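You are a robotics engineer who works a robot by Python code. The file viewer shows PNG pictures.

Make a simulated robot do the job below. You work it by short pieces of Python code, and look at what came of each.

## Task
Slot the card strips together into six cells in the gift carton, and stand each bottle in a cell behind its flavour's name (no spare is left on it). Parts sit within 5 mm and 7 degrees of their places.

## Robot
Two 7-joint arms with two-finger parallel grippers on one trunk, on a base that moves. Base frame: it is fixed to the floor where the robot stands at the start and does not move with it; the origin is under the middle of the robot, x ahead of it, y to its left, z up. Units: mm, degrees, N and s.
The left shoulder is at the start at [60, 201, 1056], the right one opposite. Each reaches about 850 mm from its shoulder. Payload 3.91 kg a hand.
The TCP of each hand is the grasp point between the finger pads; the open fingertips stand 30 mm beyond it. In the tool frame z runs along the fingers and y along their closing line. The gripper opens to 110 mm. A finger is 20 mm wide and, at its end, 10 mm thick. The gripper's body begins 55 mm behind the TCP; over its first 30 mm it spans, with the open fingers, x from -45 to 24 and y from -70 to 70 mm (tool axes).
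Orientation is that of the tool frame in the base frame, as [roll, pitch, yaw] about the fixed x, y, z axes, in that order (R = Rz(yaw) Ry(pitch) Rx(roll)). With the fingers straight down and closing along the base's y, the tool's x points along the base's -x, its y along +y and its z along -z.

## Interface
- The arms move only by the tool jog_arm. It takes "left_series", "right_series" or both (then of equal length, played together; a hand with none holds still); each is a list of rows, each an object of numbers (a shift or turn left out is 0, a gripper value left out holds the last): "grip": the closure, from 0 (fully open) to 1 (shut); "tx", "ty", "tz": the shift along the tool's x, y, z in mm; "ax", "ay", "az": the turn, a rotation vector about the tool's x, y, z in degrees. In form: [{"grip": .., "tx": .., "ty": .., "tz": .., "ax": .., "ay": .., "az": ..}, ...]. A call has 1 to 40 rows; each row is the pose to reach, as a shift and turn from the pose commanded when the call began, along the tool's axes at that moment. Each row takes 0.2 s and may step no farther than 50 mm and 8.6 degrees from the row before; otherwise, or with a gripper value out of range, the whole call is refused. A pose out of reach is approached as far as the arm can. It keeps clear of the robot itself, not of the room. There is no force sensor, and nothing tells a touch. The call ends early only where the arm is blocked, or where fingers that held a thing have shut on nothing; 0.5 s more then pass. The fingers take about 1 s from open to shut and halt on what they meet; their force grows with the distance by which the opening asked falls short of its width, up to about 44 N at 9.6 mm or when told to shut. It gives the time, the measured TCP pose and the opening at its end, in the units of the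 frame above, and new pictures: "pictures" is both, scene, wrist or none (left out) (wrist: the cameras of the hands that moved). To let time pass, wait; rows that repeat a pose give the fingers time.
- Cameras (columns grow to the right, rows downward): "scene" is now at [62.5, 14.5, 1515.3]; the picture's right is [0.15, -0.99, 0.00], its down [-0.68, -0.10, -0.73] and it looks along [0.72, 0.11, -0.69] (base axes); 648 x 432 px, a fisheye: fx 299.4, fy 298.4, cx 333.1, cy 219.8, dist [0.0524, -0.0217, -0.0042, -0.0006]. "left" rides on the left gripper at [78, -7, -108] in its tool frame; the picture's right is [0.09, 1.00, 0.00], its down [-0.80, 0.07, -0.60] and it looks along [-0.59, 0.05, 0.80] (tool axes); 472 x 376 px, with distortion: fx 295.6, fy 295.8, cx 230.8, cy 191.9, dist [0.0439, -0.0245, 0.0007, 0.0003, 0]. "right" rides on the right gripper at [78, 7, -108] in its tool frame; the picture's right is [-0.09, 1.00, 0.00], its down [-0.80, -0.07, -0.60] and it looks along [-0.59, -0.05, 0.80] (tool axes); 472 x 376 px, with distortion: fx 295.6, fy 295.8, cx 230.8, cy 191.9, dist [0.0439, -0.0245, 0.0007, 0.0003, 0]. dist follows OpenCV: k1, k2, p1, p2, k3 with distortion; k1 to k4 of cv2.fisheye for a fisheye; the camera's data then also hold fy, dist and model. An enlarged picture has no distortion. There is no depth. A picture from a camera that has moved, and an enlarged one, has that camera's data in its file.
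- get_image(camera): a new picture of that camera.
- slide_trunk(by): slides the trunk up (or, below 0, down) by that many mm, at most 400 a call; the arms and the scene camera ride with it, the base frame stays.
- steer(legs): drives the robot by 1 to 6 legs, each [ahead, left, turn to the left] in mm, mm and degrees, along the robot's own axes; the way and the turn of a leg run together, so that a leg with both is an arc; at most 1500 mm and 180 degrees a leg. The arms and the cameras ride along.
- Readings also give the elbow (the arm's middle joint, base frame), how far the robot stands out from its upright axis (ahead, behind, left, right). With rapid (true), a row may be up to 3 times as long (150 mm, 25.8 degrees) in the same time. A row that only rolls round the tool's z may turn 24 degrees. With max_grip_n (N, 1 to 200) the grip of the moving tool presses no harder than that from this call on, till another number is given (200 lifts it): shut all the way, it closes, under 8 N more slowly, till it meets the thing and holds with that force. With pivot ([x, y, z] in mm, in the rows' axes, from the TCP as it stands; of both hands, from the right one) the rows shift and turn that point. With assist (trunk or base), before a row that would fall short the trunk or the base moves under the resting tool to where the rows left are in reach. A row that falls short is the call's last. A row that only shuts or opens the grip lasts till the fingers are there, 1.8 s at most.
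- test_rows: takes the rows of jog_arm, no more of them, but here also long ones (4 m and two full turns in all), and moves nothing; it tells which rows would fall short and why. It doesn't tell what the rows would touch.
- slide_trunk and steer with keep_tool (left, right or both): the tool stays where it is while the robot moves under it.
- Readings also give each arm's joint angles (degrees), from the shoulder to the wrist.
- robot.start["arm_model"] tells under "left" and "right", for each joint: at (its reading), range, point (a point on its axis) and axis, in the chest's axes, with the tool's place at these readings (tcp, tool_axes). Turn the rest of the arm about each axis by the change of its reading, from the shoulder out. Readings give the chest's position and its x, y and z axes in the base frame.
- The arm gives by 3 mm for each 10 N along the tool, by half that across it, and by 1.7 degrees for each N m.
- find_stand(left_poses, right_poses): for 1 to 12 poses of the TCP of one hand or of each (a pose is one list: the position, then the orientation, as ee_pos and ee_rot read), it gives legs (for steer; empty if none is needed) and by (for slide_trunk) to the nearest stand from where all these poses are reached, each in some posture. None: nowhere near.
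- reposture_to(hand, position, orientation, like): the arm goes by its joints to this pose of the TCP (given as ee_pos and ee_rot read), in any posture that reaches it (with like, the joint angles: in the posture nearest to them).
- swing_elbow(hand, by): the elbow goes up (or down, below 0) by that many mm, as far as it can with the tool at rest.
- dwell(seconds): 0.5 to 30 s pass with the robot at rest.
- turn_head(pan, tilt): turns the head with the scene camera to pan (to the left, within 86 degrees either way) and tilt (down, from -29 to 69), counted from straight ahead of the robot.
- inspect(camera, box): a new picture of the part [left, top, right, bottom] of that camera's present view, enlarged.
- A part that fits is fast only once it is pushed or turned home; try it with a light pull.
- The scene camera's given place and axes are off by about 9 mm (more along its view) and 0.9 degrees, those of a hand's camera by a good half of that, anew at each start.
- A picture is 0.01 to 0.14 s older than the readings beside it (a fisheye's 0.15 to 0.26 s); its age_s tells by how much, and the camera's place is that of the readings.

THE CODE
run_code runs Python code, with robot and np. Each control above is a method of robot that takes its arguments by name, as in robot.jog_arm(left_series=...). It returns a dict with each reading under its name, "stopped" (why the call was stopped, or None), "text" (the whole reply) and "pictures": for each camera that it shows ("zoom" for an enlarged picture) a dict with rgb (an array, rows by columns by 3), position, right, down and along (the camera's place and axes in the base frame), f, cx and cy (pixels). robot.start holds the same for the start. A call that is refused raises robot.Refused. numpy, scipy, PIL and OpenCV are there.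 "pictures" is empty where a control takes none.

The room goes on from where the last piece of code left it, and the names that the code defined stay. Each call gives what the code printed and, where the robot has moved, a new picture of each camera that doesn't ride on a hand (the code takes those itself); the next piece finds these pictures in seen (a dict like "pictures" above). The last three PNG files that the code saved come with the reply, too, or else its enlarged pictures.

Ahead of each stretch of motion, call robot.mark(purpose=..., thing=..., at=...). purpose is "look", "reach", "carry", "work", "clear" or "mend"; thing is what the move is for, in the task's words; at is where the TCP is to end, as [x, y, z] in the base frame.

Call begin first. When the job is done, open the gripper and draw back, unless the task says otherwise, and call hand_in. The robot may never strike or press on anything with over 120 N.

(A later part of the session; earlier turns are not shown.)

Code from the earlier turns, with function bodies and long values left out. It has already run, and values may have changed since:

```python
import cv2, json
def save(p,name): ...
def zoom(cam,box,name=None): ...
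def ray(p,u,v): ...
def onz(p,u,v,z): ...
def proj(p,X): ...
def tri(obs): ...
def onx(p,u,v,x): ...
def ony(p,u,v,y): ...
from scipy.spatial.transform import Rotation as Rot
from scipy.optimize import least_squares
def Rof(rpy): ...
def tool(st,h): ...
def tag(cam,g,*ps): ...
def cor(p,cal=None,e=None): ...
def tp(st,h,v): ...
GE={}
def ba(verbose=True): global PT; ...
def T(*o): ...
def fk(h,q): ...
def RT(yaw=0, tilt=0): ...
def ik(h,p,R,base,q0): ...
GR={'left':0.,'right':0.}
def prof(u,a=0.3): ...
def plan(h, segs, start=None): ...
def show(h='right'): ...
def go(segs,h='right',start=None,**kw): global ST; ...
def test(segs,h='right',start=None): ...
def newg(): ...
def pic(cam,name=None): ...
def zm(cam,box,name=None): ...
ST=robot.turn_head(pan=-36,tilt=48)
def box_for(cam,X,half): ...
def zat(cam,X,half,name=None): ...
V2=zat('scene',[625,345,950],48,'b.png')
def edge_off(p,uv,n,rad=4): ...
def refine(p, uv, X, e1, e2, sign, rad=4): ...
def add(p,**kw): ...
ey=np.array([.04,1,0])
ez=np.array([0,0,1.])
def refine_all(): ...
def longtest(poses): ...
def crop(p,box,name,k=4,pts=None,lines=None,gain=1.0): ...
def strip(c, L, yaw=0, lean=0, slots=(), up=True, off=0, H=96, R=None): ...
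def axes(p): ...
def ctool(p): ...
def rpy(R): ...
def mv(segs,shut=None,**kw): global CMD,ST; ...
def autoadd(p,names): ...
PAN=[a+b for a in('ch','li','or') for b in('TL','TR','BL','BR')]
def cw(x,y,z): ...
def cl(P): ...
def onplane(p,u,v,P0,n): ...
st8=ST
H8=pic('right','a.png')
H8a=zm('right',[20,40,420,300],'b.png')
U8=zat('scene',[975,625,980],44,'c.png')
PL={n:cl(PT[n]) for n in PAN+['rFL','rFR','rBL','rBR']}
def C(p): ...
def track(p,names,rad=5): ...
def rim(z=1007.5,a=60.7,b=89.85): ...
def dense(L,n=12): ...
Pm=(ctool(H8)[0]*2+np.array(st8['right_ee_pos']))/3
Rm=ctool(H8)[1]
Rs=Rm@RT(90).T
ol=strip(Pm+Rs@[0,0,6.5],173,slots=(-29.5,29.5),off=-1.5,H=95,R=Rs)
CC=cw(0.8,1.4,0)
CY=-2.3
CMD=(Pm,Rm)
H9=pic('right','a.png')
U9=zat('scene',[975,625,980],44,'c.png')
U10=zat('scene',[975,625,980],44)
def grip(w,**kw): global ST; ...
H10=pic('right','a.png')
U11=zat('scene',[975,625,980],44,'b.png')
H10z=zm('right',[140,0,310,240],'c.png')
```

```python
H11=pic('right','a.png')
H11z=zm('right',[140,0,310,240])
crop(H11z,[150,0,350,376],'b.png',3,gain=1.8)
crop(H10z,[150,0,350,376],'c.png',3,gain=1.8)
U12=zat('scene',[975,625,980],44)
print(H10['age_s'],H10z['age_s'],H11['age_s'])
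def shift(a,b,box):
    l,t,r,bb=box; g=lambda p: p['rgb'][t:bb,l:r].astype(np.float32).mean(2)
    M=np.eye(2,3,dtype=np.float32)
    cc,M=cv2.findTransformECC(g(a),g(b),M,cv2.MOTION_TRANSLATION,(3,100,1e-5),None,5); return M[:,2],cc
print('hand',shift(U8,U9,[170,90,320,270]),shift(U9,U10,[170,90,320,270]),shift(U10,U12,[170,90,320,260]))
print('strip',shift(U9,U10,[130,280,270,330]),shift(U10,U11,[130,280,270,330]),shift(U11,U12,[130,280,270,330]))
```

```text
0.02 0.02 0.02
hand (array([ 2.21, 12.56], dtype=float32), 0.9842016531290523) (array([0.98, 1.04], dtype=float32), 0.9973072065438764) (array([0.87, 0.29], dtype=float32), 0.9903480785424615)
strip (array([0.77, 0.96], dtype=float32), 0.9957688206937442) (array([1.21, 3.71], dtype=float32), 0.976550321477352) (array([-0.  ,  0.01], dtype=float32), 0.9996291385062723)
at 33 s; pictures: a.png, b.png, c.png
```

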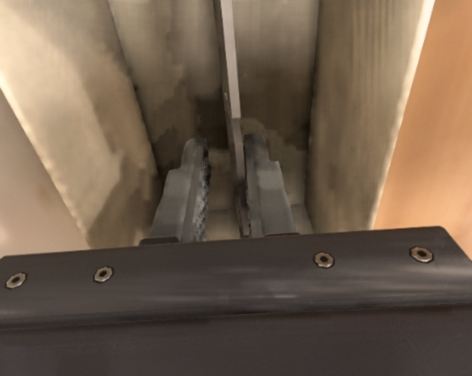

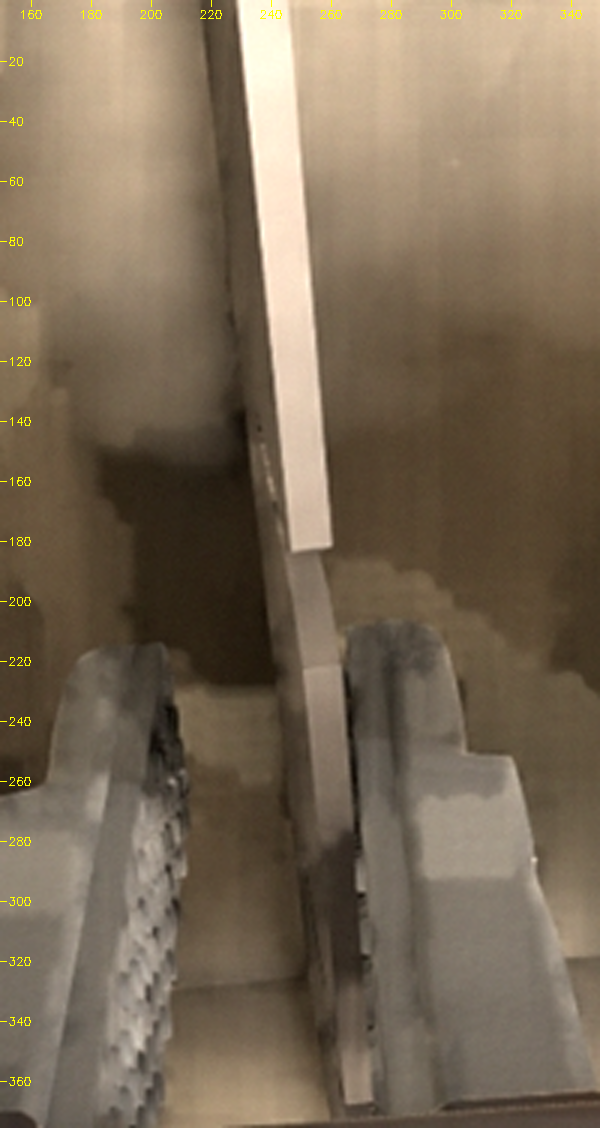

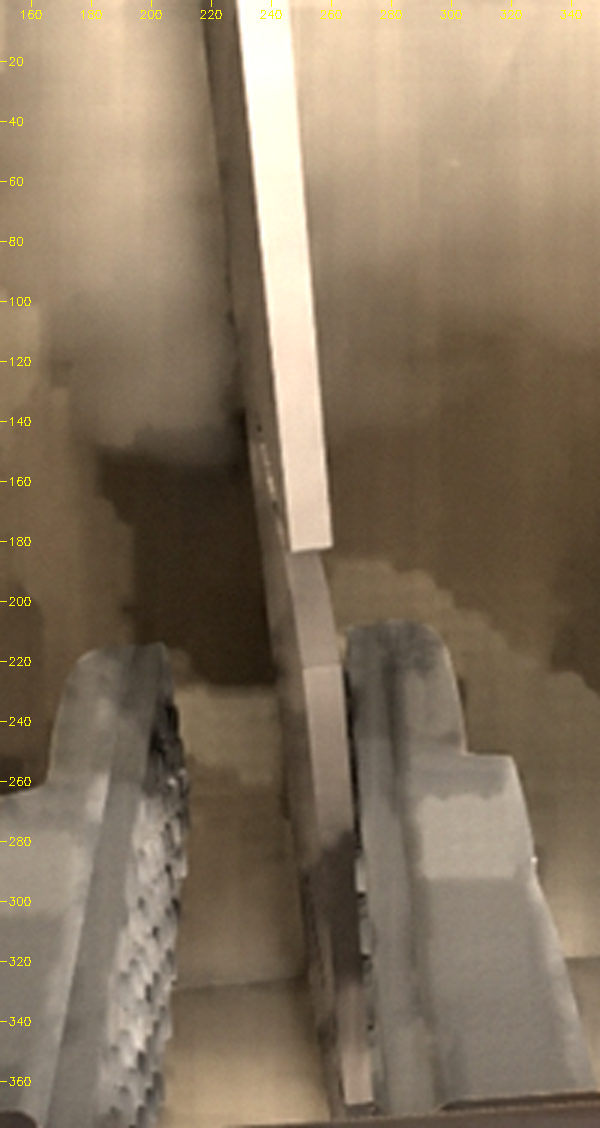

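```python
for uv in [(217,0),(240,225),(251,326)]: print('bottom far face',cl(onz(C(H11z),*uv,903.2)))
for uv in [(228.5,0),(246,0),(246.5,183),(260,182),(264.5,367),(274,367)]: print('top',cl(onz(C(H11z),*uv,998)))
for uv in [(57,0),(123,270),(383,0),(363,317)]: print('floor edges',cl(onz(C(H11z),*uv,903.2)))
print(cl(ctool(H11z)[0]),rpy(ctool(H11z)[1]))
```

```text
bottom far face [  1.87 -64.73 903.2 ]
bottom far face [  2.42  23.76 903.2 ]
bottom far face [  2.44  85.29 903.2 ]
top [ -4.81 -71.39 998.  ]
top [ -7.95 -71.1  998.  ]
top [ -4.94 -36.53 998.  ]
top [ -7.98 -36.47 998.  ]
top [ -5.14  21.75 998.  ]
top [ -7.97  22.04 998.  ]
floor edges [ 57.58 -69.86 903.2 ]
floor edges [ 62.47  42.99 903.2 ]
floor edges [-56.22 -59.38 903.2 ]
floor edges [-57.85  84.9  903.2 ]
[  0.22  -1.49 991.25] [179.81   0.13 -92.23]
at 33 s; pictures: none, as the robot has not moved
```

```python
nx=cw(1,0,0)-CC
robot.mark(purpose='mend',thing='long card strip',at=list(CMD[0]+5*nx))
mv([dict(p=CMD[0]+5*nx,T=1.6)])
def lean(name='b.png'):
    p=zm('right',[140,0,310,240]); crop(p,[150,0,350,376],name,3,gain=1.8)
    print('tcp',cl(ctool(p)[0])); return p
H12=pic('right','a.png'); H12z=lean()
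U13=zat('scene',[975,625,980],44,'c.png')
print('hand',shift(U12,U13,[170,90,320,260]),'strip',shift(U12,U13,[130,280,270,330]))
```

```text
t 34.5 stopped None pos [992.1, 624.4, 991.0] rot [179.8, 0.2, -92.3] w 18.1 q [-2.5, 71.1, -27.3, 28.2, 6.0, 80.6, -79.3] elbow [686.4, 578.9, 1246.3] chest [262.3, 693.9, 1141.5]
meas-cmd [-2.25 -0.66  1.1 ] [0.21 0.19 0.  ]
tcp [  4.41  -1.59 991.04]
hand (array([-1.76, -7.1 ], dtype=float32), 0.9633656854097652) strip (array([ 0.08, -3.45], dtype=float32), 0.9419617191313584)
at 35 s; pictures: scene, a.png, b.png, c.png
```

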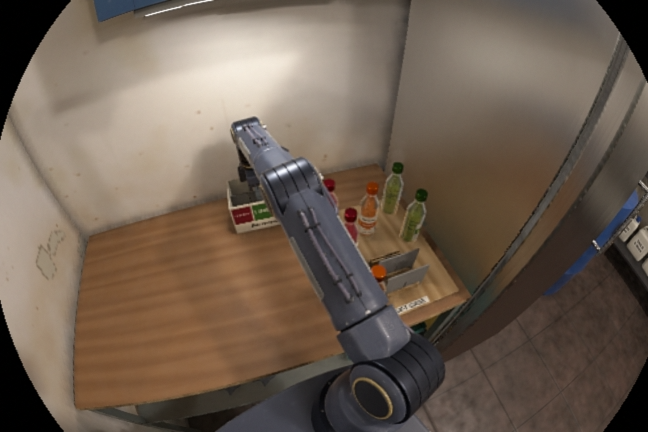

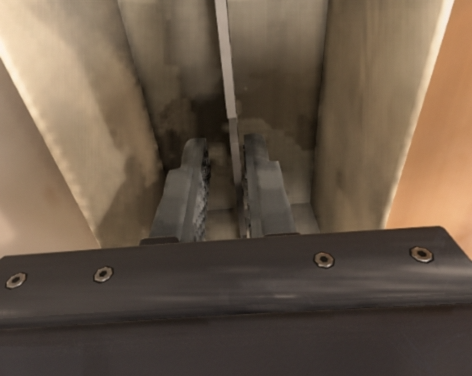

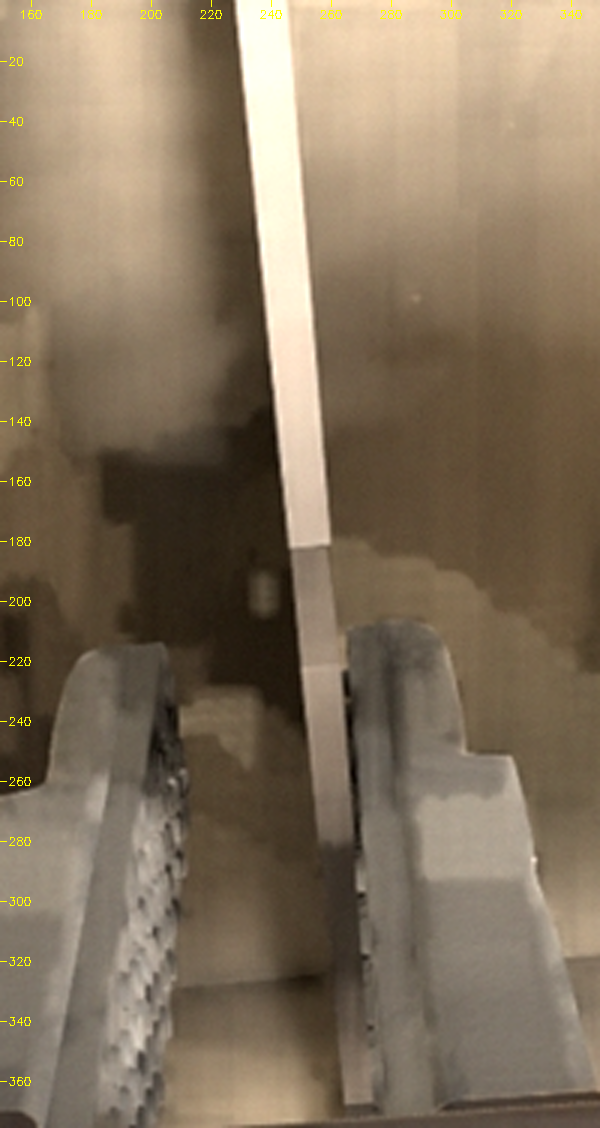

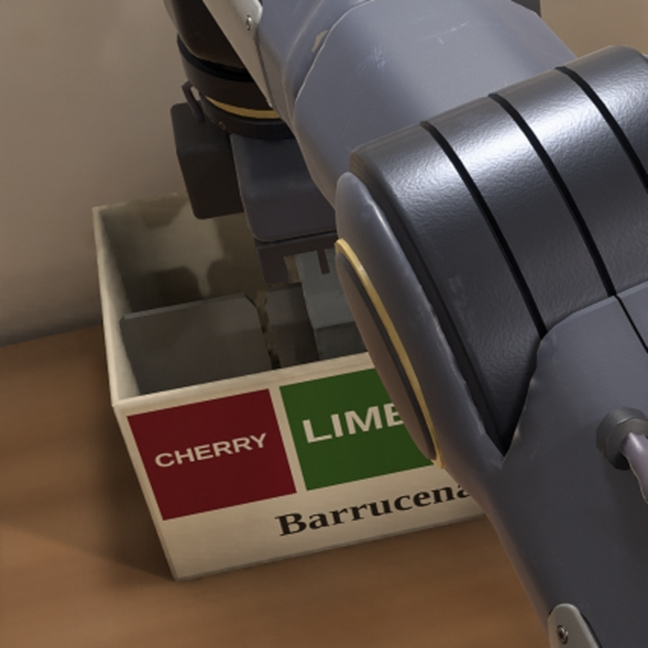

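```python
robot.mark(purpose='mend',thing='long card strip',at=list(CMD[0]+1.6*nx))
mv([dict(p=CMD[0]+1.6*nx,T=1.0)])
U14=zat('scene',[975,625,980],44,'c.png')
H13=pic('right','a.png'); H13z=lean()
print('hand',shift(U13,U14,[170,90,320,260]))
```

```text
t 35.7 stopped None pos [993.0, 624.5, 990.8] rot [179.8, 0.2, -92.3] w 18.1 q [-2.3, 71.5, -27.2, 27.2, 6.0, 81.1, -79.2] elbow [688.0, 578.0, 1246.8] chest [262.4, 693.9, 1141.5]
meas-cmd [-2.95 -0.5   0.9 ] [0.21 0.19 0.  ]
tcp [  4.87  -0.74 990.59]
hand (array([-1.73, -1.11], dtype=float32), 0.9955649274007695)
at 36 s; pictures: scene, c.png, a.png, b.png
```

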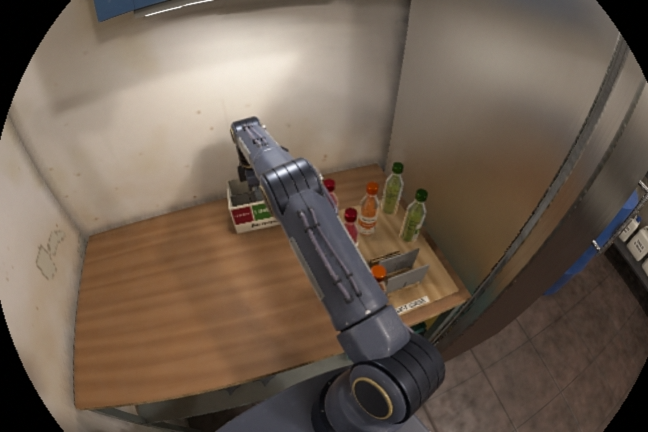

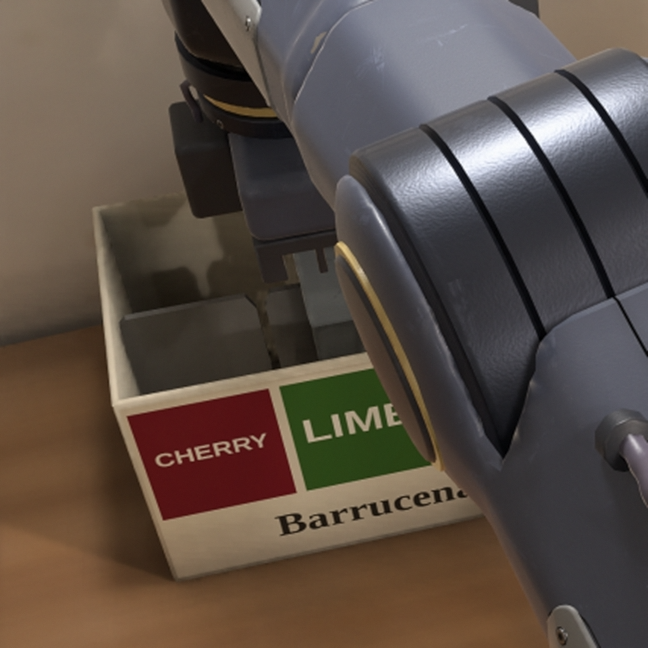

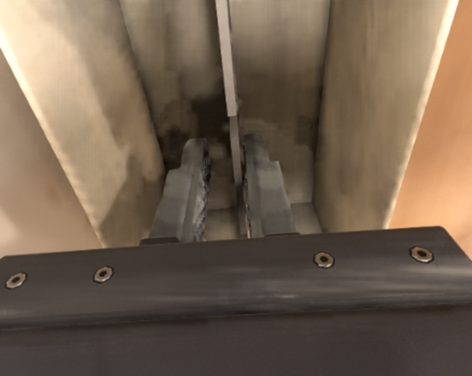

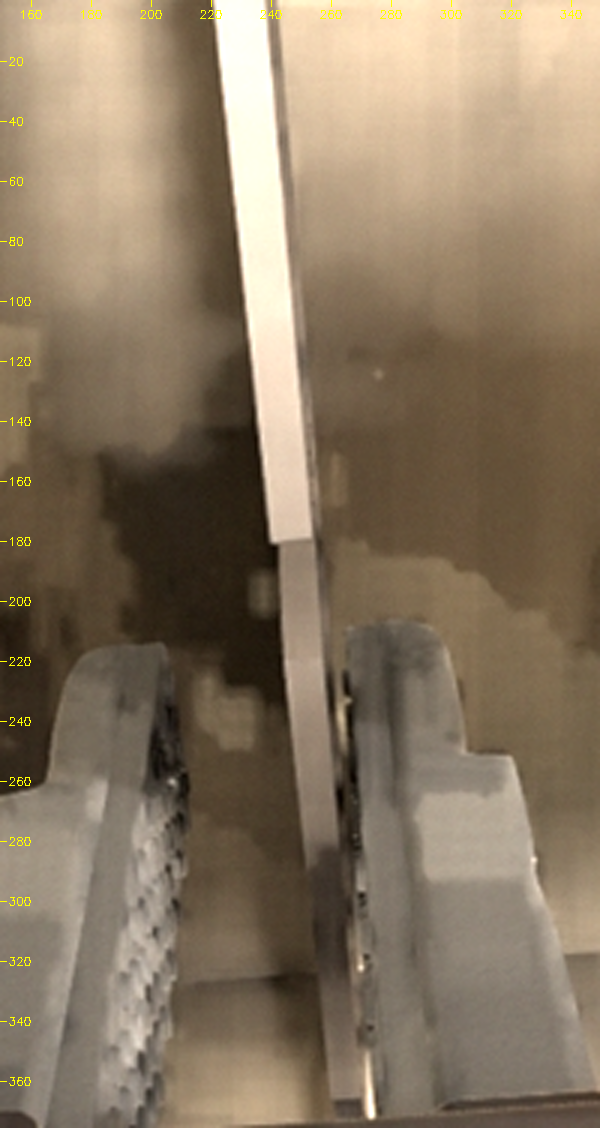

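```python
ST=robot.dwell(seconds=1.0); newg()
H14=pic('right','a.png'); H14z=lean()
print(ST['time'],shift(H13z,H14z,[200,10,280,200]))
```

```text
tcp [  4.81  -0.82 990.71]
36.7 (array([ 0.85, -0.22], dtype=float32), 0.9976663313437929)
at 37 s; pictures: scene, a.png, b.png
```

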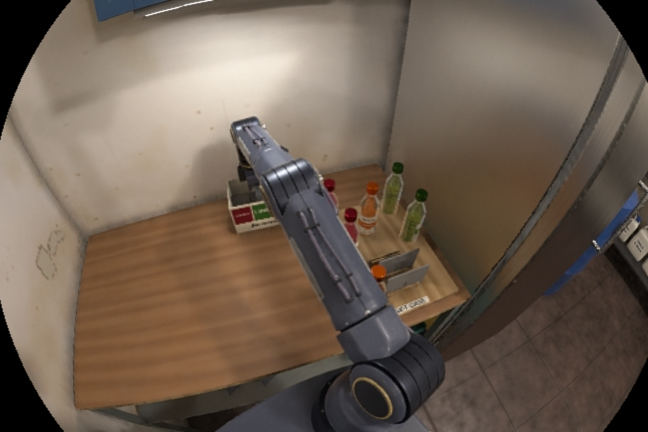

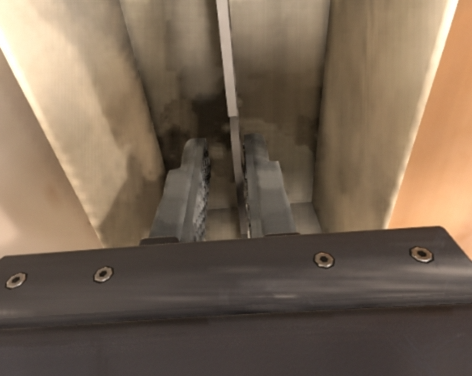

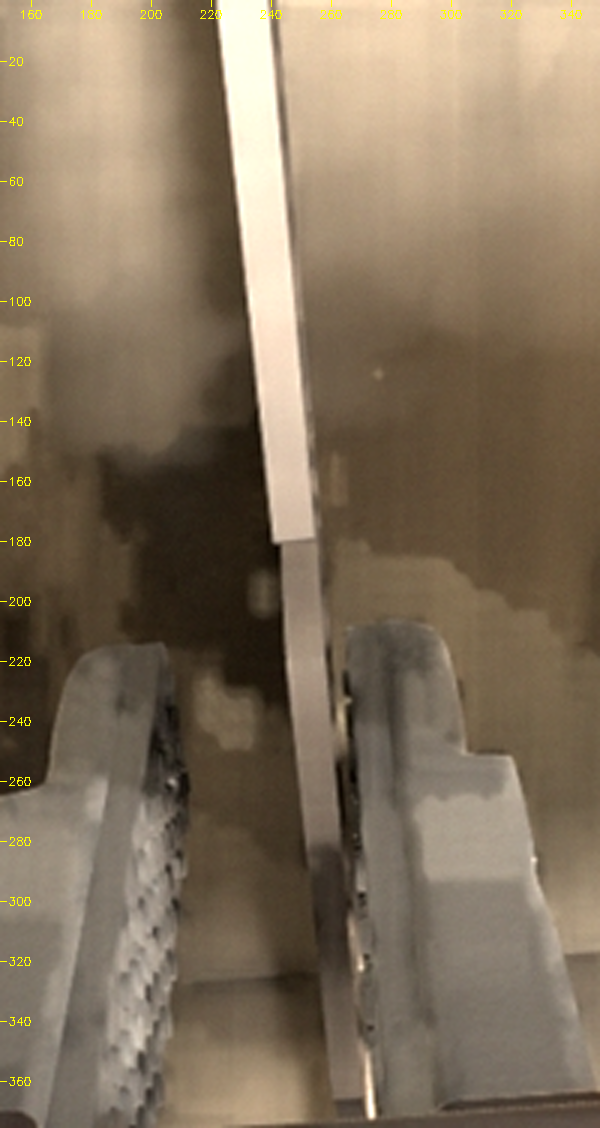

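```python
CC=cw(-0.9,0,0); CY=-2.3
P0=np.array([993.6,624.5,990.7]); CMD=(P0,Rof([179.81,0.18,-92.27]))
robot.mark(purpose='clear',thing='long card strip',at=list(P0-5.5*nx+[0,0,50]))
mv([dict(p=P0-5.5*nx,w=30,T=.6),dict(p=P0-5.5*nx+[0,0,52],v=100,ov=.1)])
H15=pic('right','a.png')
segs=[dict(p=[900,590,1150],R=RT(91.5),w=24),dict(p=[648.3,322,1150],ov=.7),dict(p=[648.3,322,997],w=18,v=160,ov=.4)]
ps=test(segs,start=CMD)
for p,R in ps: print(p,end=' ')
```

```text
t 38.7 stopped None pos [987.8, 626.8, 1042.8] rot [-179.9, 0.0, -92.2] w 30.0 q [-4.3, 67.3, -27.3, 27.0, 5.0, 85.6, -78.7] elbow [677.5, 575.8, 1270.1] chest [262.4, 693.9, 1141.5]
meas-cmd [-0.3   2.08  0.1 ] [-0.19 -0.28  0.07]
20 every row is in reach
[ 985.8   623.81 1045.51] [ 972.44  618.55 1061.78] [ 947.89  608.85 1091.64] [ 917.24  593.66 1123.33] [ 881.8   567.44 1144.22] [ 848.42  535.04 1149.93] [ 818.4   503.12 1150.  ] [ 788.45  471.22 1150.  ] [ 758.49  439.33 1150.  ] [ 728.53  407.43 1150.  ] [ 698.58  375.53 1150.  ] [ 670.11  345.23 1150.  ] [ 652.49  326.46 1148.45] [ 648.32  322.02 1135.43] [ 648.3  322.  1108.1] [ 648.3   322.   1076.29] [ 648.3   322.   1044.47] [ 648.3  322.  1015.5] [648.3  322.   999.72] [648.3 322.  997. ]
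at 39 s; pictures: scene, a.png
```

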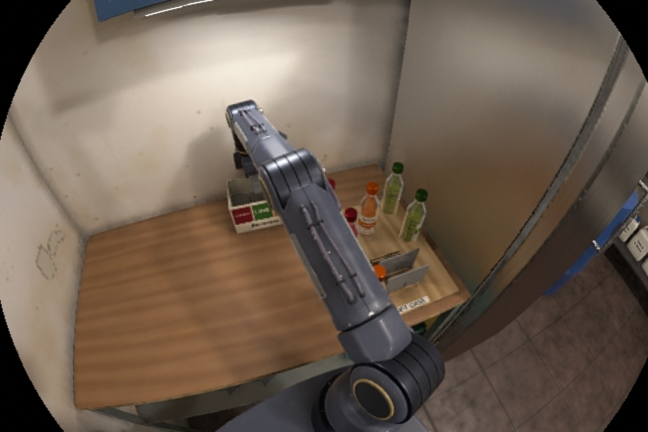

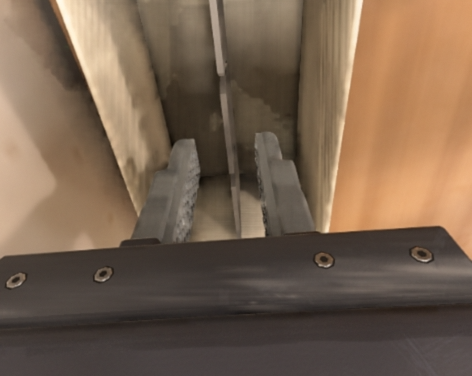

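```python
H15z=zm('right',[40,0,380,270])
crop(H15z,[0,0,472,376],'c.png',2,lines=[dense(rim())])
print(cl(ctool(H15)[0]))
robot.mark(purpose='reach',thing='first short card strip',at=[648.3,322,997])
mv(segs,shut=1); st16=ST
H16=pic('right','a.png')
H16z=zm('right',[130,0,330,250])
V16=zat('scene',[975,625,965],42,'b.png')
U16=zat('scene',[650,346,1000],50)
print(ctool(H16)[0]); track(V16,PAN)
```

```text
[   1.21    0.26 1042.38]
t 43.5 stopped None pos [647.1, 321.1, 995.3] rot [-179.8, -0.2, -88.5] w 2.3 q [3.7, 14.2, -49.0, 117.0, -3.3, 37.7, -123.8] elbow [486.1, 424.5, 1447.2] chest [260.6, 692.2, 1140.5]
meas-cmd [-1.2 -0.9 -1.7] [-0.19 -0.21  0.  ]
[648.79 319.71 996.26]
carton shift [-0.03  0.1  -0.11] res 0.3696205942326287
at 44 s; pictures: scene, c.png, a.png, b.png
```

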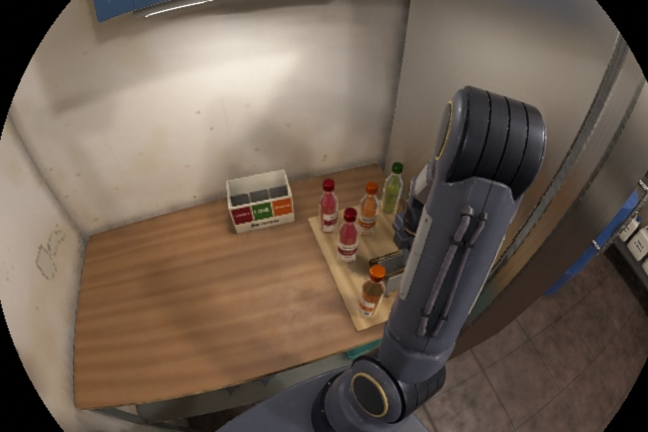

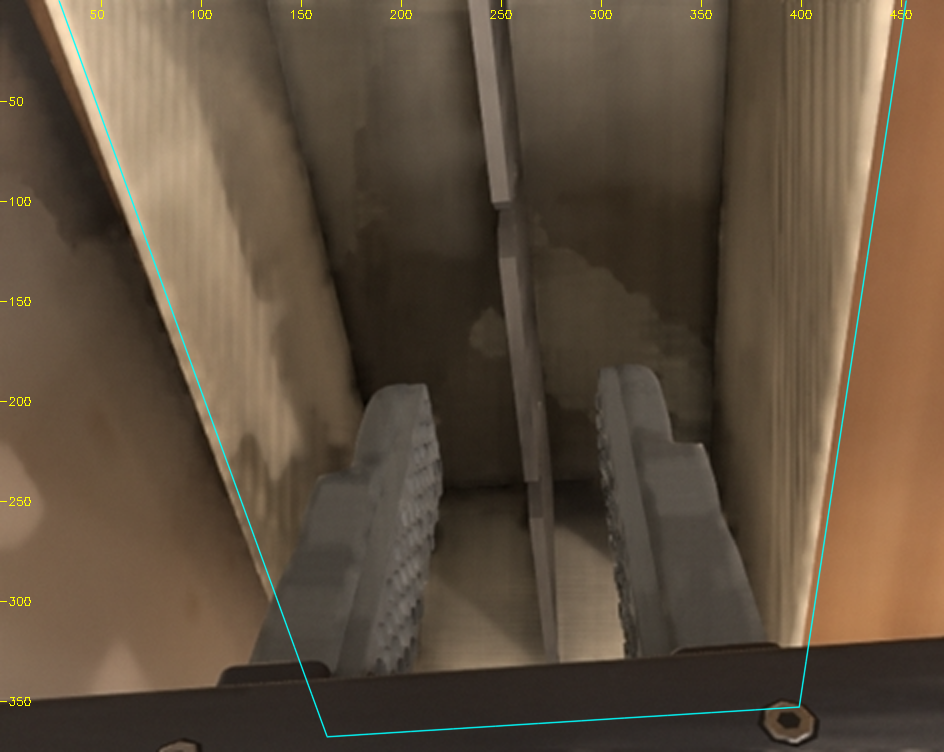

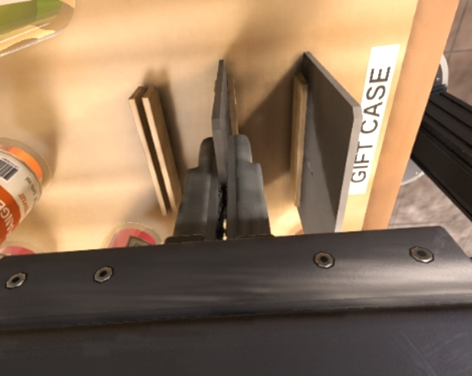

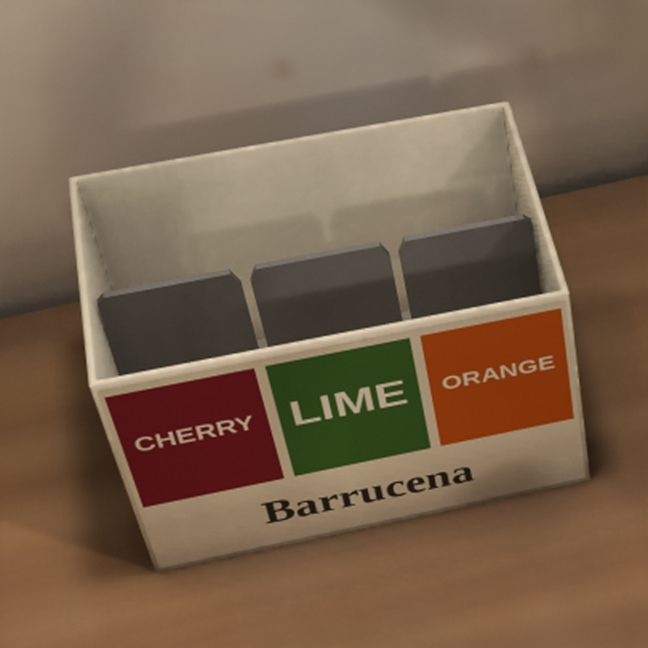

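```python
crop(V16,[80,190,560,380],'a.png',3,lines=[strip(cw(0,0,998),173,CY,0,(-29.5,29.5),off=-1.5,H=95)],gain=1.5)
crop(H16z,[170,60,300,260],'b.png',5,gain=1.6)
crop(V2,[150,130,520,480],'c.png',3,lines=[strip([647.7,346,1003.3],114,1.5,0,(0,),False,off=-1.5,H=95),strip([598.5,344.3,1003.3],114,1.8,0,(0,),False,off=-1.5,H=95)],gain=1.3)
for uv in [(22,0),(133,298),(446,2),(402,320)]: print('rim',cl(onz(C(H15z),*uv,1007.5)))
for uv in [(234,0),(245,0),(246.5,103),(255,103),(249,128),(258,127),(261.5,240),(268,240),(264,259),(270,258)]: print('top',cl(onz(C(H15z),*uv,998)))
```

```text
rim [  62.73  -72.79 1007.5 ]
rim [  62.78   41.22 1007.5 ]
rim [ -58.9   -61.08 1007.5 ]
rim [ -59.71   66.57 1007.5 ]
top [  2.64 -66.56 998.  ]
top [ -0.72 -66.24 998.  ]
top [  2.41 -35.87 998.  ]
top [ -0.57 -35.59 998.  ]
top [  2.53 -27.06 998.  ]
top [ -0.77 -27.12 998.  ]
top [  2.66  21.73 998.  ]
top [ -0.15  22.   998.  ]
top [  2.51  31.95 998.  ]
top [ -0.21  31.66 998.  ]
at 44 s; pictures: a.png, b.png, c.png
```

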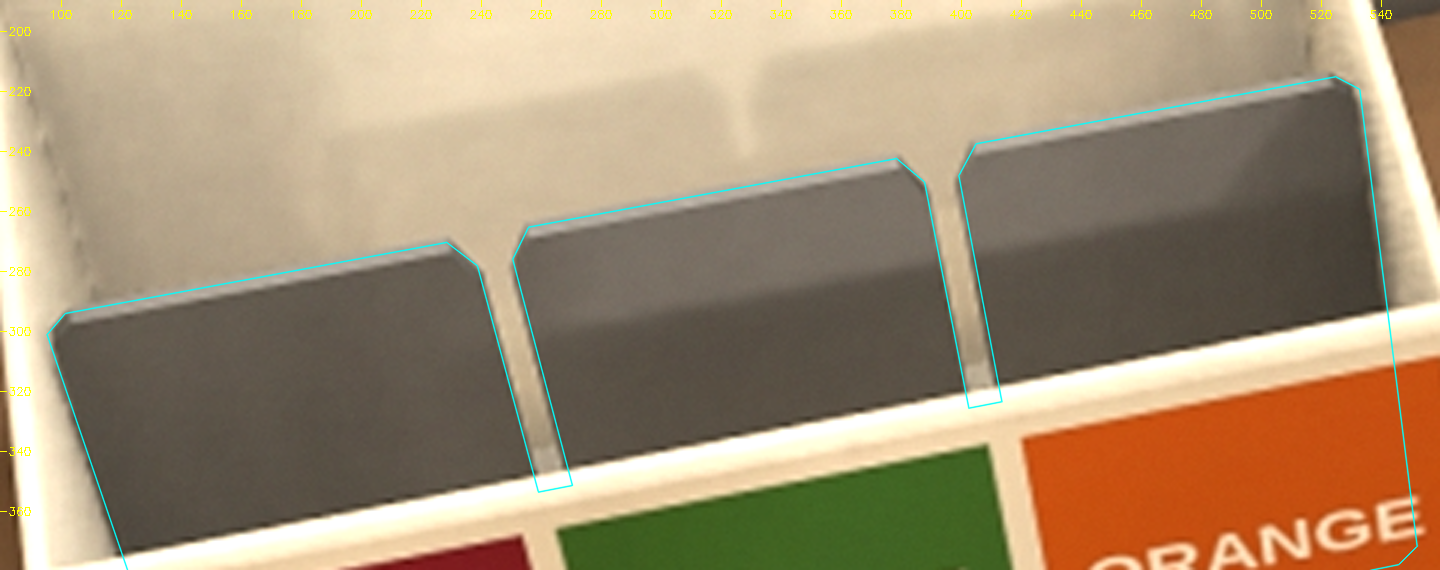

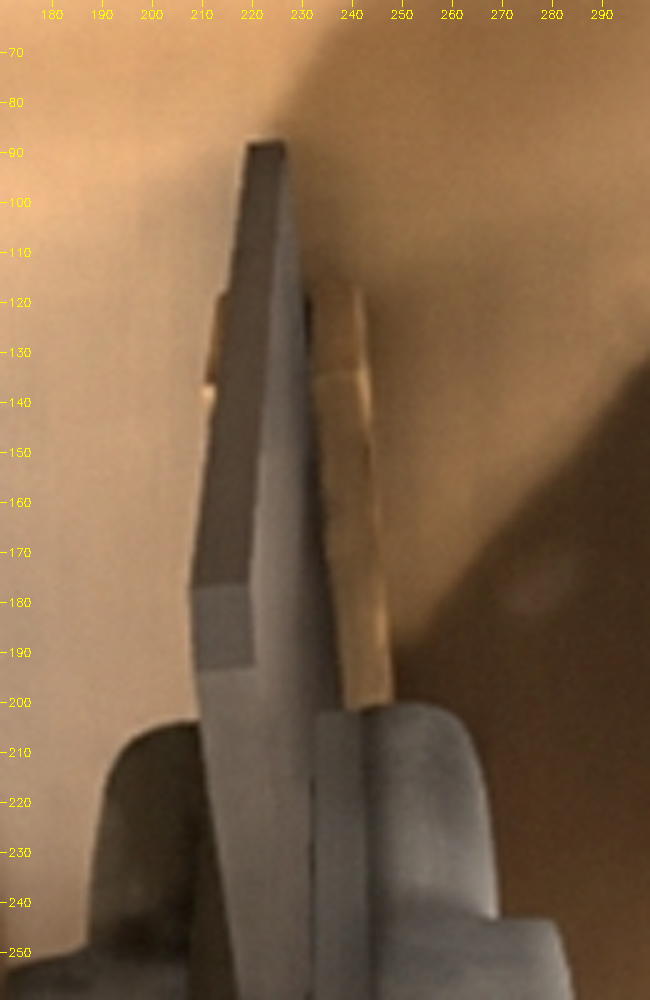

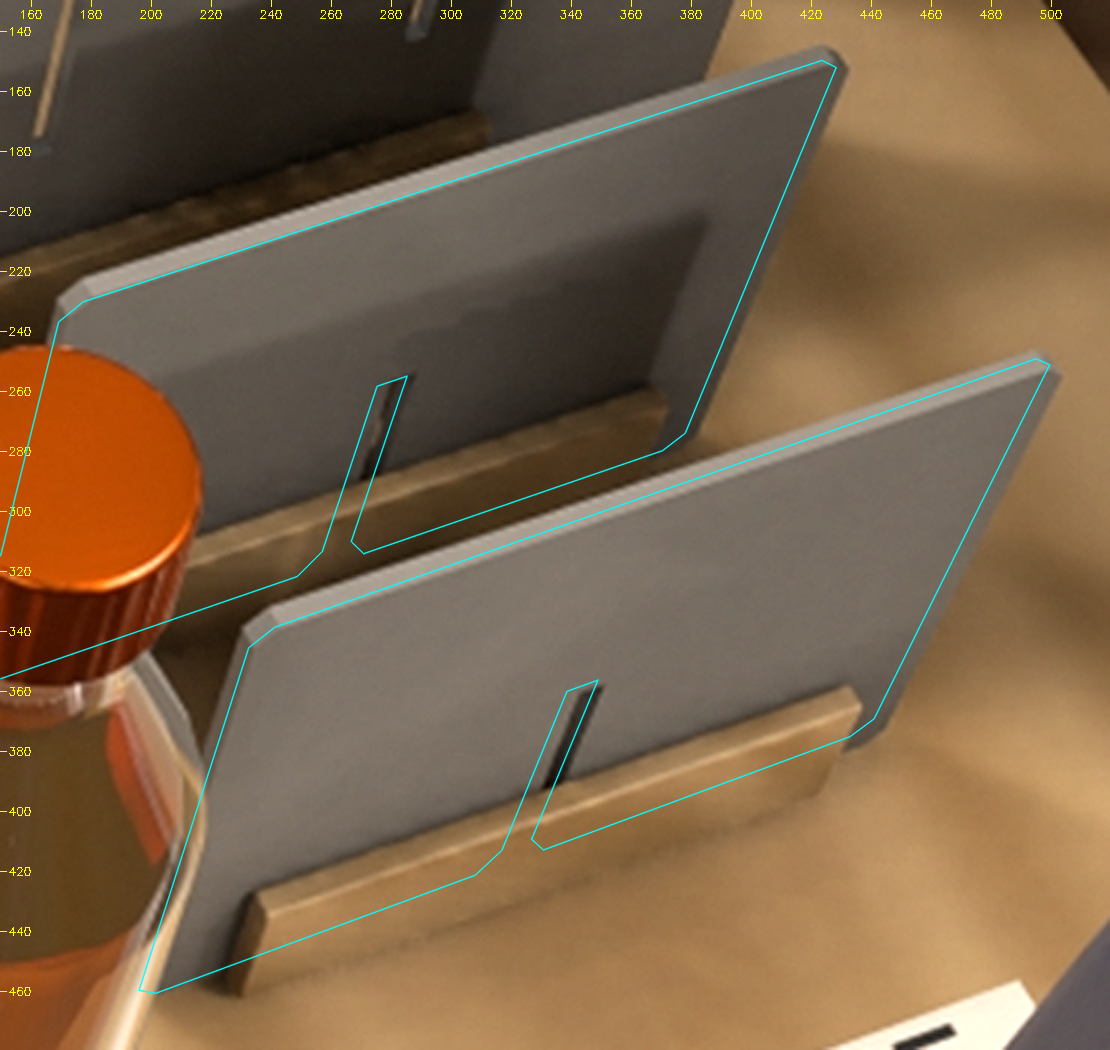

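```python
def toolray(p,u,v):
    P,R=ctool(p); o,d=ray(cor(p),u,v); return R.T@(o-P),R.T@d
def inhand(p,top,bot,Lz=89.3):
    o,d1=toolray(p,*top); o,d2=toolray(p,*bot)
    k1=d1[2]/d1[0];k2=d2[2]/d2[0]; dx=Lz/(k2-k1)
    a=o+d1*dx/d1[0]; b=o+d2*dx/d2[0]; print('near end',a,b); return a,b
inhand(H16z,(213.5,176.5),(222.5,88.3))
o,d=toolray(H16z,232.5,202); print('tip',o+d*(30-o[2])/d[2])
print(onz(C(H16z),222.5,88.3,911),onz(C(H16z),213.5,176.5,1000.3))
segs=[dict(p=[648.3,322,1200]),dict(p=[895,630,1200],R=RT(CY),ov=.55),dict(p=cw(-25.2,29.2,1104),ov=1.0,v=130)]
ps=test(segs,start=CMD)
for p,R in ps: print(p,round(rpy(R)[2]),end=' ')
```

```text
near end [32.79 -1.17 -0.67] [32.79 -0.8  88.63]
tip [10.53  1.28 30.  ]
[650.62 285.94 911.  ] [ 650.63  285.61 1000.3 ]
23 every row is in reach
[ 648.3   322.   1000.46] -88 [ 648.3   322.   1020.69] -88 [ 648.3   322.   1058.69] -88 [ 648.3   322.   1101.24] -88 [ 648.3   322.   1143.76] -88 [ 649.82  323.9  1180.1 ] -89 [ 659.22  335.64 1197.69] -93 [ 677.23  358.12 1200.  ] -99 [ 697.58  383.52 1200.  ] -107 [ 717.93  408.93 1200.  ] -115 [ 738.28  434.34 1200.  ] -123 [ 758.64  459.75 1200.  ] -130 [ 778.99  485.16 1200.  ] -138 [ 799.34  510.57 1200.  ] -146 [ 819.69  535.98 1200.  ] -154 [ 840.96  561.73 1198.74] -161 [ 867.59  589.44 1190.05] -169 [ 899.41  618.16 1172.74] -176 [ 925.94  638.61 1152.82] 179 [ 943.45  647.79 1132.89] 178 [ 956.33  652.55 1115.09] 178 [ 963.18  655.06 1105.62] 178 [ 964.35  655.49 1104.  ] 178
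at 44 s; pictures: scene
```

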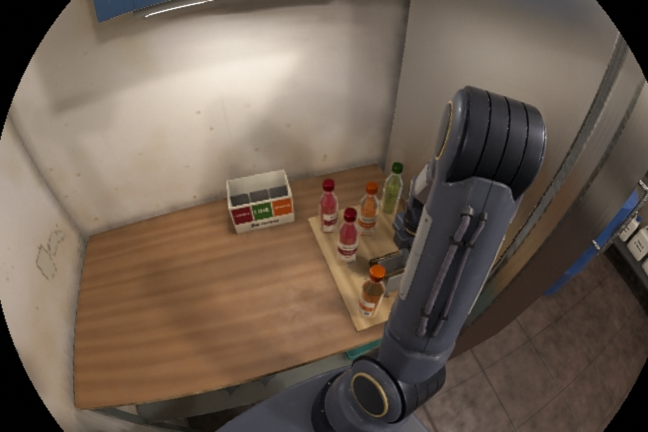

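```python
robot.mark(purpose='carry',thing='first short card strip',at=list(cw(-25.2,29.2,991)))
mv(segs); st17=ST
H17=pic('right','a.png')
H17a=zm('right',[60,20,340,243]); H17b=zm('right',[150,40,300,160])
U17=zat('scene',[975,650,1030],40,'b.png')
print(cl(ctool(H17)[0]),rpy(ctool(H17)[1]),cl(ST['right_ee_pos']))
crop(H17a,[0,0,472,376],'c.png',3,lines=[dense(rim()),strip(cw(-.6,-.3,997),173,CY,0,(-29.4,29.4),off=-1.5,H=95)],gain=1.3)
```

```text
t 48.5 stopped None pos [963.2, 656.6, 1103.7] rot [-179.5, 0.2, 177.7] w 1.9 q [-11.0, 62.6, -32.1, 28.9, 7.7, 90.6, 13.7] elbow [656.6, 596.0, 1307.7] chest [261.7, 692.7, 1140.9]
meas-cmd [-1.15  1.11 -0.3 ] [-0.51 -0.18 -0.  ]
[ -25.2    27.34 1105.27] [-179.53    0.23  177.63] [ -26.39   30.26 1103.7 ]
at 48 s; pictures: scene, a.png, b.png, c.png
```

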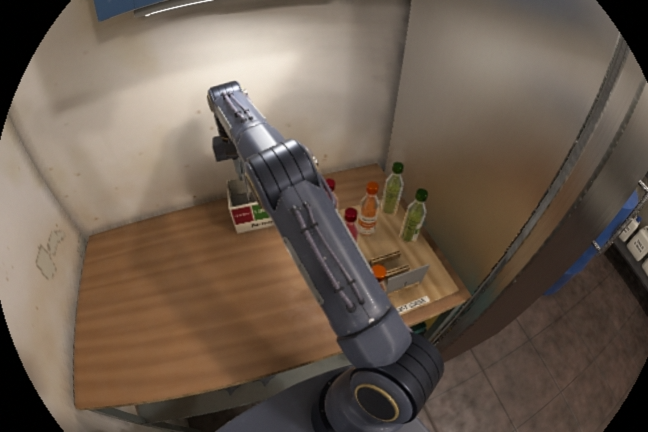

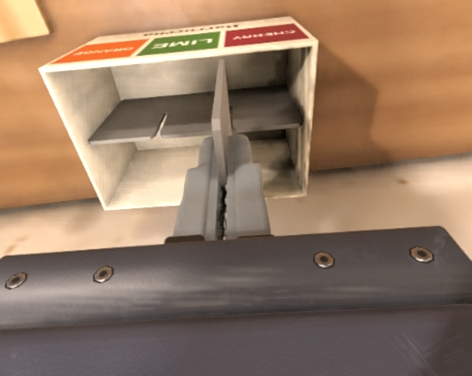

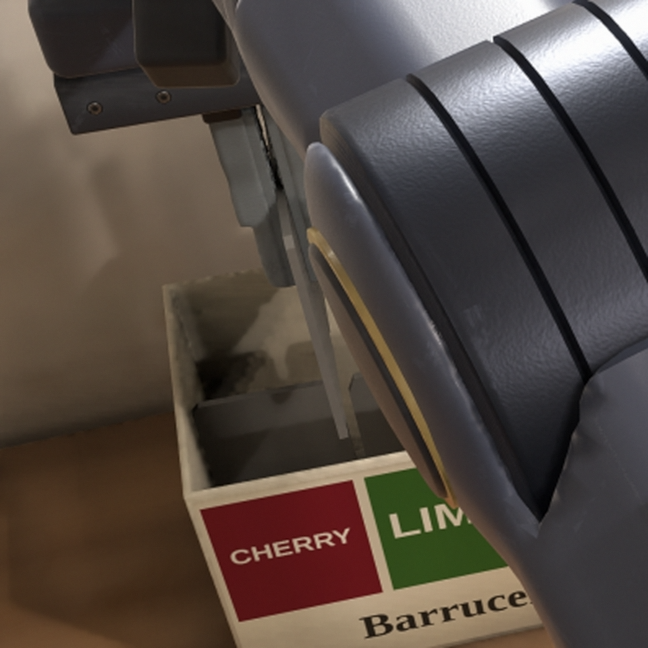

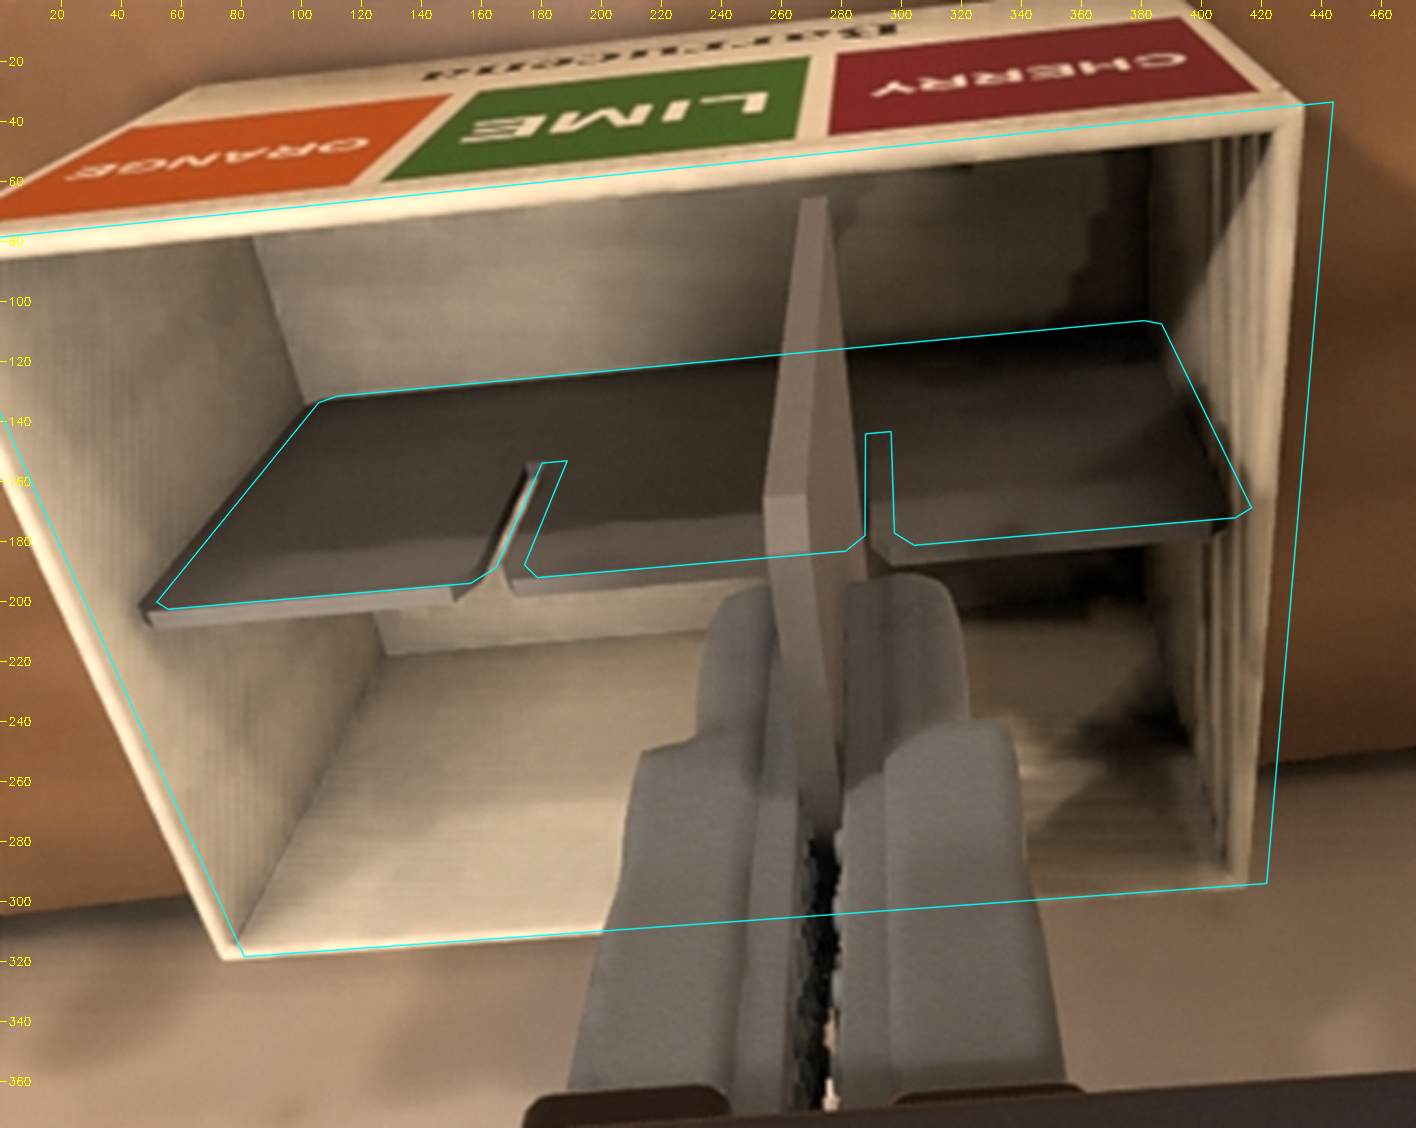

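```python
PL.update(rFL=np.array([-60.7,89.85,1007.55]),rFR=np.array([-60.7,-89.85,1007.55]),rBL=np.array([60.7,89.85,1007.55]),rBR=np.array([60.7,-89.85,1007.55]))
print({n:PL[n] for n in PAN})
def pnp(obs,sa=0.25):
    def f(e): return np.concatenate([(proj(cor(p,None,e),cw(*(PL[n] if isinstance(n,str) else n)))[0]-uv)/s for p,n,uv,s in obs]+[e/[4,4,4,sa,sa,sa]])
    s=least_squares(f,np.zeros(6),loss='soft_l1'); GE[obs[0][0]['g']]=s.x; print('pnp',s.x,'res',np.round(s.fun[:-6],1)); return s.x
def panobs(p,names,rad=3):
    o=[]
    for n in names:
        X=cw(*PL[n]); uv=proj(C(p),X)[0]; e1=-ez if n[2]=='T' else ez; e2=-ey if n[3]=='L' else ey
        o.append((p,n,refine(p,uv,X,e1,e2,-1,rad),.5))
    return o
ob=[(H17a,'rFL',(434.5,34),1),(H17a,'rBL',(414.5,295.5),1),(H17a,'rBR',(74,320),1),(H17,'rFR',(38,68),1)]
pnp(ob); pnp(ob+panobs(H17a,[n for n in PAN if n!='orTR']))
TC=np.array([77.7,6.8,-108.])
a,b=inhand(H17a,(261.5,165),(270.7,65.7))
def truetool(p):
    # tool pose implied by the refined camera pose
    P,R=ctool(p); c0=cor(p); c1=C(p); D=axes(c1)@axes(c0).T
    return c1['position']+D@(P-c0['position']),D@R
Pt,Rt=truetool(H17a); print('tcp',cl(Pt),rpy(Rt),'near top',cl(Pt+Rt@a),'near bottom',cl(Pt+Rt@b))
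for uv in [(150.5,200),(171,198.5),(297,187.5),(49.5,209.5),(403.5,178.5)]: print('long top back edge',cl(onz(C(H17a),*uv,997)))
crop(U17,[240,200,420,500],'a.png',4,gain=1.8,lines=[strip(cw(-.6,-.3,997),173,CY,0,(-29.4,29.4),off=-1.5,H=95)],pts=[Pt+Rt@a,Pt+Rt@b])
```

```text
{'chTL': array([ -61.9 ,   85.81, 1001.43]), 'chTR': array([ -61.86,   31.22, 1001.43]), 'chBL': array([-62.24,  85.85, 939.09]), 'chBR': array([-62.09,  31.22, 939.04]), 'liTL': array([ -61.79,   27.09, 1001.42]), 'liTR': array([ -61.94,  -27.23, 1001.45]), 'liBL': array([-62.05,  27.09, 939.03]), 'liBR': array([-62.06, -27.25, 939.03]), 'orTL': array([ -61.9 ,  -31.39, 1001.46]), 'orTR': array([ -61.68,  -86.06, 1001.48]), 'orBL': array([-62.04, -31.32, 939.04]), 'orBR': array([-61.94, -85.92, 939.04])}
pnp [ 3.51 -0.4   0.58  0.04  0.02  0.02] res [-0.   0.3  0.5 -0.3 -0.4 -0.3 -0.   0.2]
pnp [2.92 0.56 0.1  0.34 0.13 0.06] res [-0.4  1.6  0.4  0.3 -0.1  0.7  0.9  0.9 -0.4 -0.  -0.6  0.3 -0.1 -0.5
  0.1 -0.1 -0.   0.3 -0.2 -0.3  0.5 -0.2  0.2 -0.3  0.5 -0.4  1.1 -0.4
 -1.7  0.3]
near end [33.74 -1.85 -1.03] [33.74 -1.73 88.27]
tcp [ -24.29   31.44 1105.54] [-179.7    -0.1   177.65] near top [ -58.03   29.62 1106.64] near bottom [ -58.18   29.27 1017.34]
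long top back edge [  0.05 -34.84 997.  ]
long top back edge [  0.18 -25.05 997.  ]
long top back edge [  0.09  34.38 997.  ]
long top back edge [  0.47 -84.08 997.  ]
long top back edge [  0.16  83.3  997.  ]
at 48 s; pictures: a.png
```

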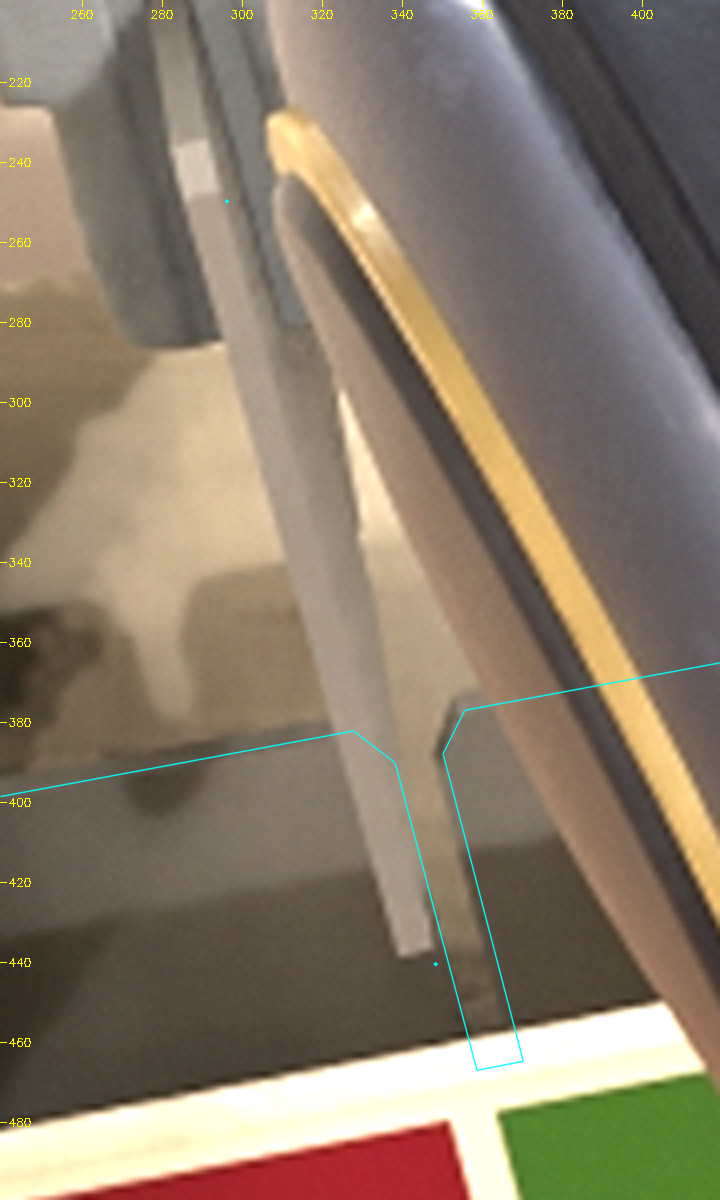

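```python
newg()
H18=pic('right'); H18a=zm('right',[60,20,340,243]); U18=zat('scene',[975,650,1030],40)
print(H17['position'],H17a['position'],H18a['position'],U17['position'],U18['position'],U17['age_s'],U18['age_s'])
print('hand cam: carton',shift(H17a,H18a,[20,40,240,200]),'strip',shift(H17a,H18a,[250,150,300,260]))
print('scene: strip',shift(U17,U18,[230,130,305,300]),'carton',shift(U17,U18,[190,470,420,630]))
track(U18,PAN[:4]+['liTL','liBL'])
crop(U18,[160,200,460,520],'a.png',3,gain=1.8)
crop(H18a,[220,20,330,220],'b.png',5,gain=1.5)
```

```text
[ 887.3  665.4 1213.4] [ 887.3  665.4 1213.4] [ 887.3  665.4 1213.4] [ 315.8  655.2 1592.4] [ 315.8  655.2 1592.4] 0.209 0.209
hand cam: carton (array([ 0.01, -0.  ], dtype=float32), 0.9999568734170688) strip (array([-0.01,  0.01], dtype=float32), 0.9997864622967491)
scene: strip (array([-0.  , -0.03], dtype=float32), 0.9997991682597822) carton (array([-0.,  0.], dtype=float32), 0.9999741150204436)
carton shift [-0.3   0.02 -0.18] res 0.12841688996678613
at 48 s; pictures: a.png, b.png
```

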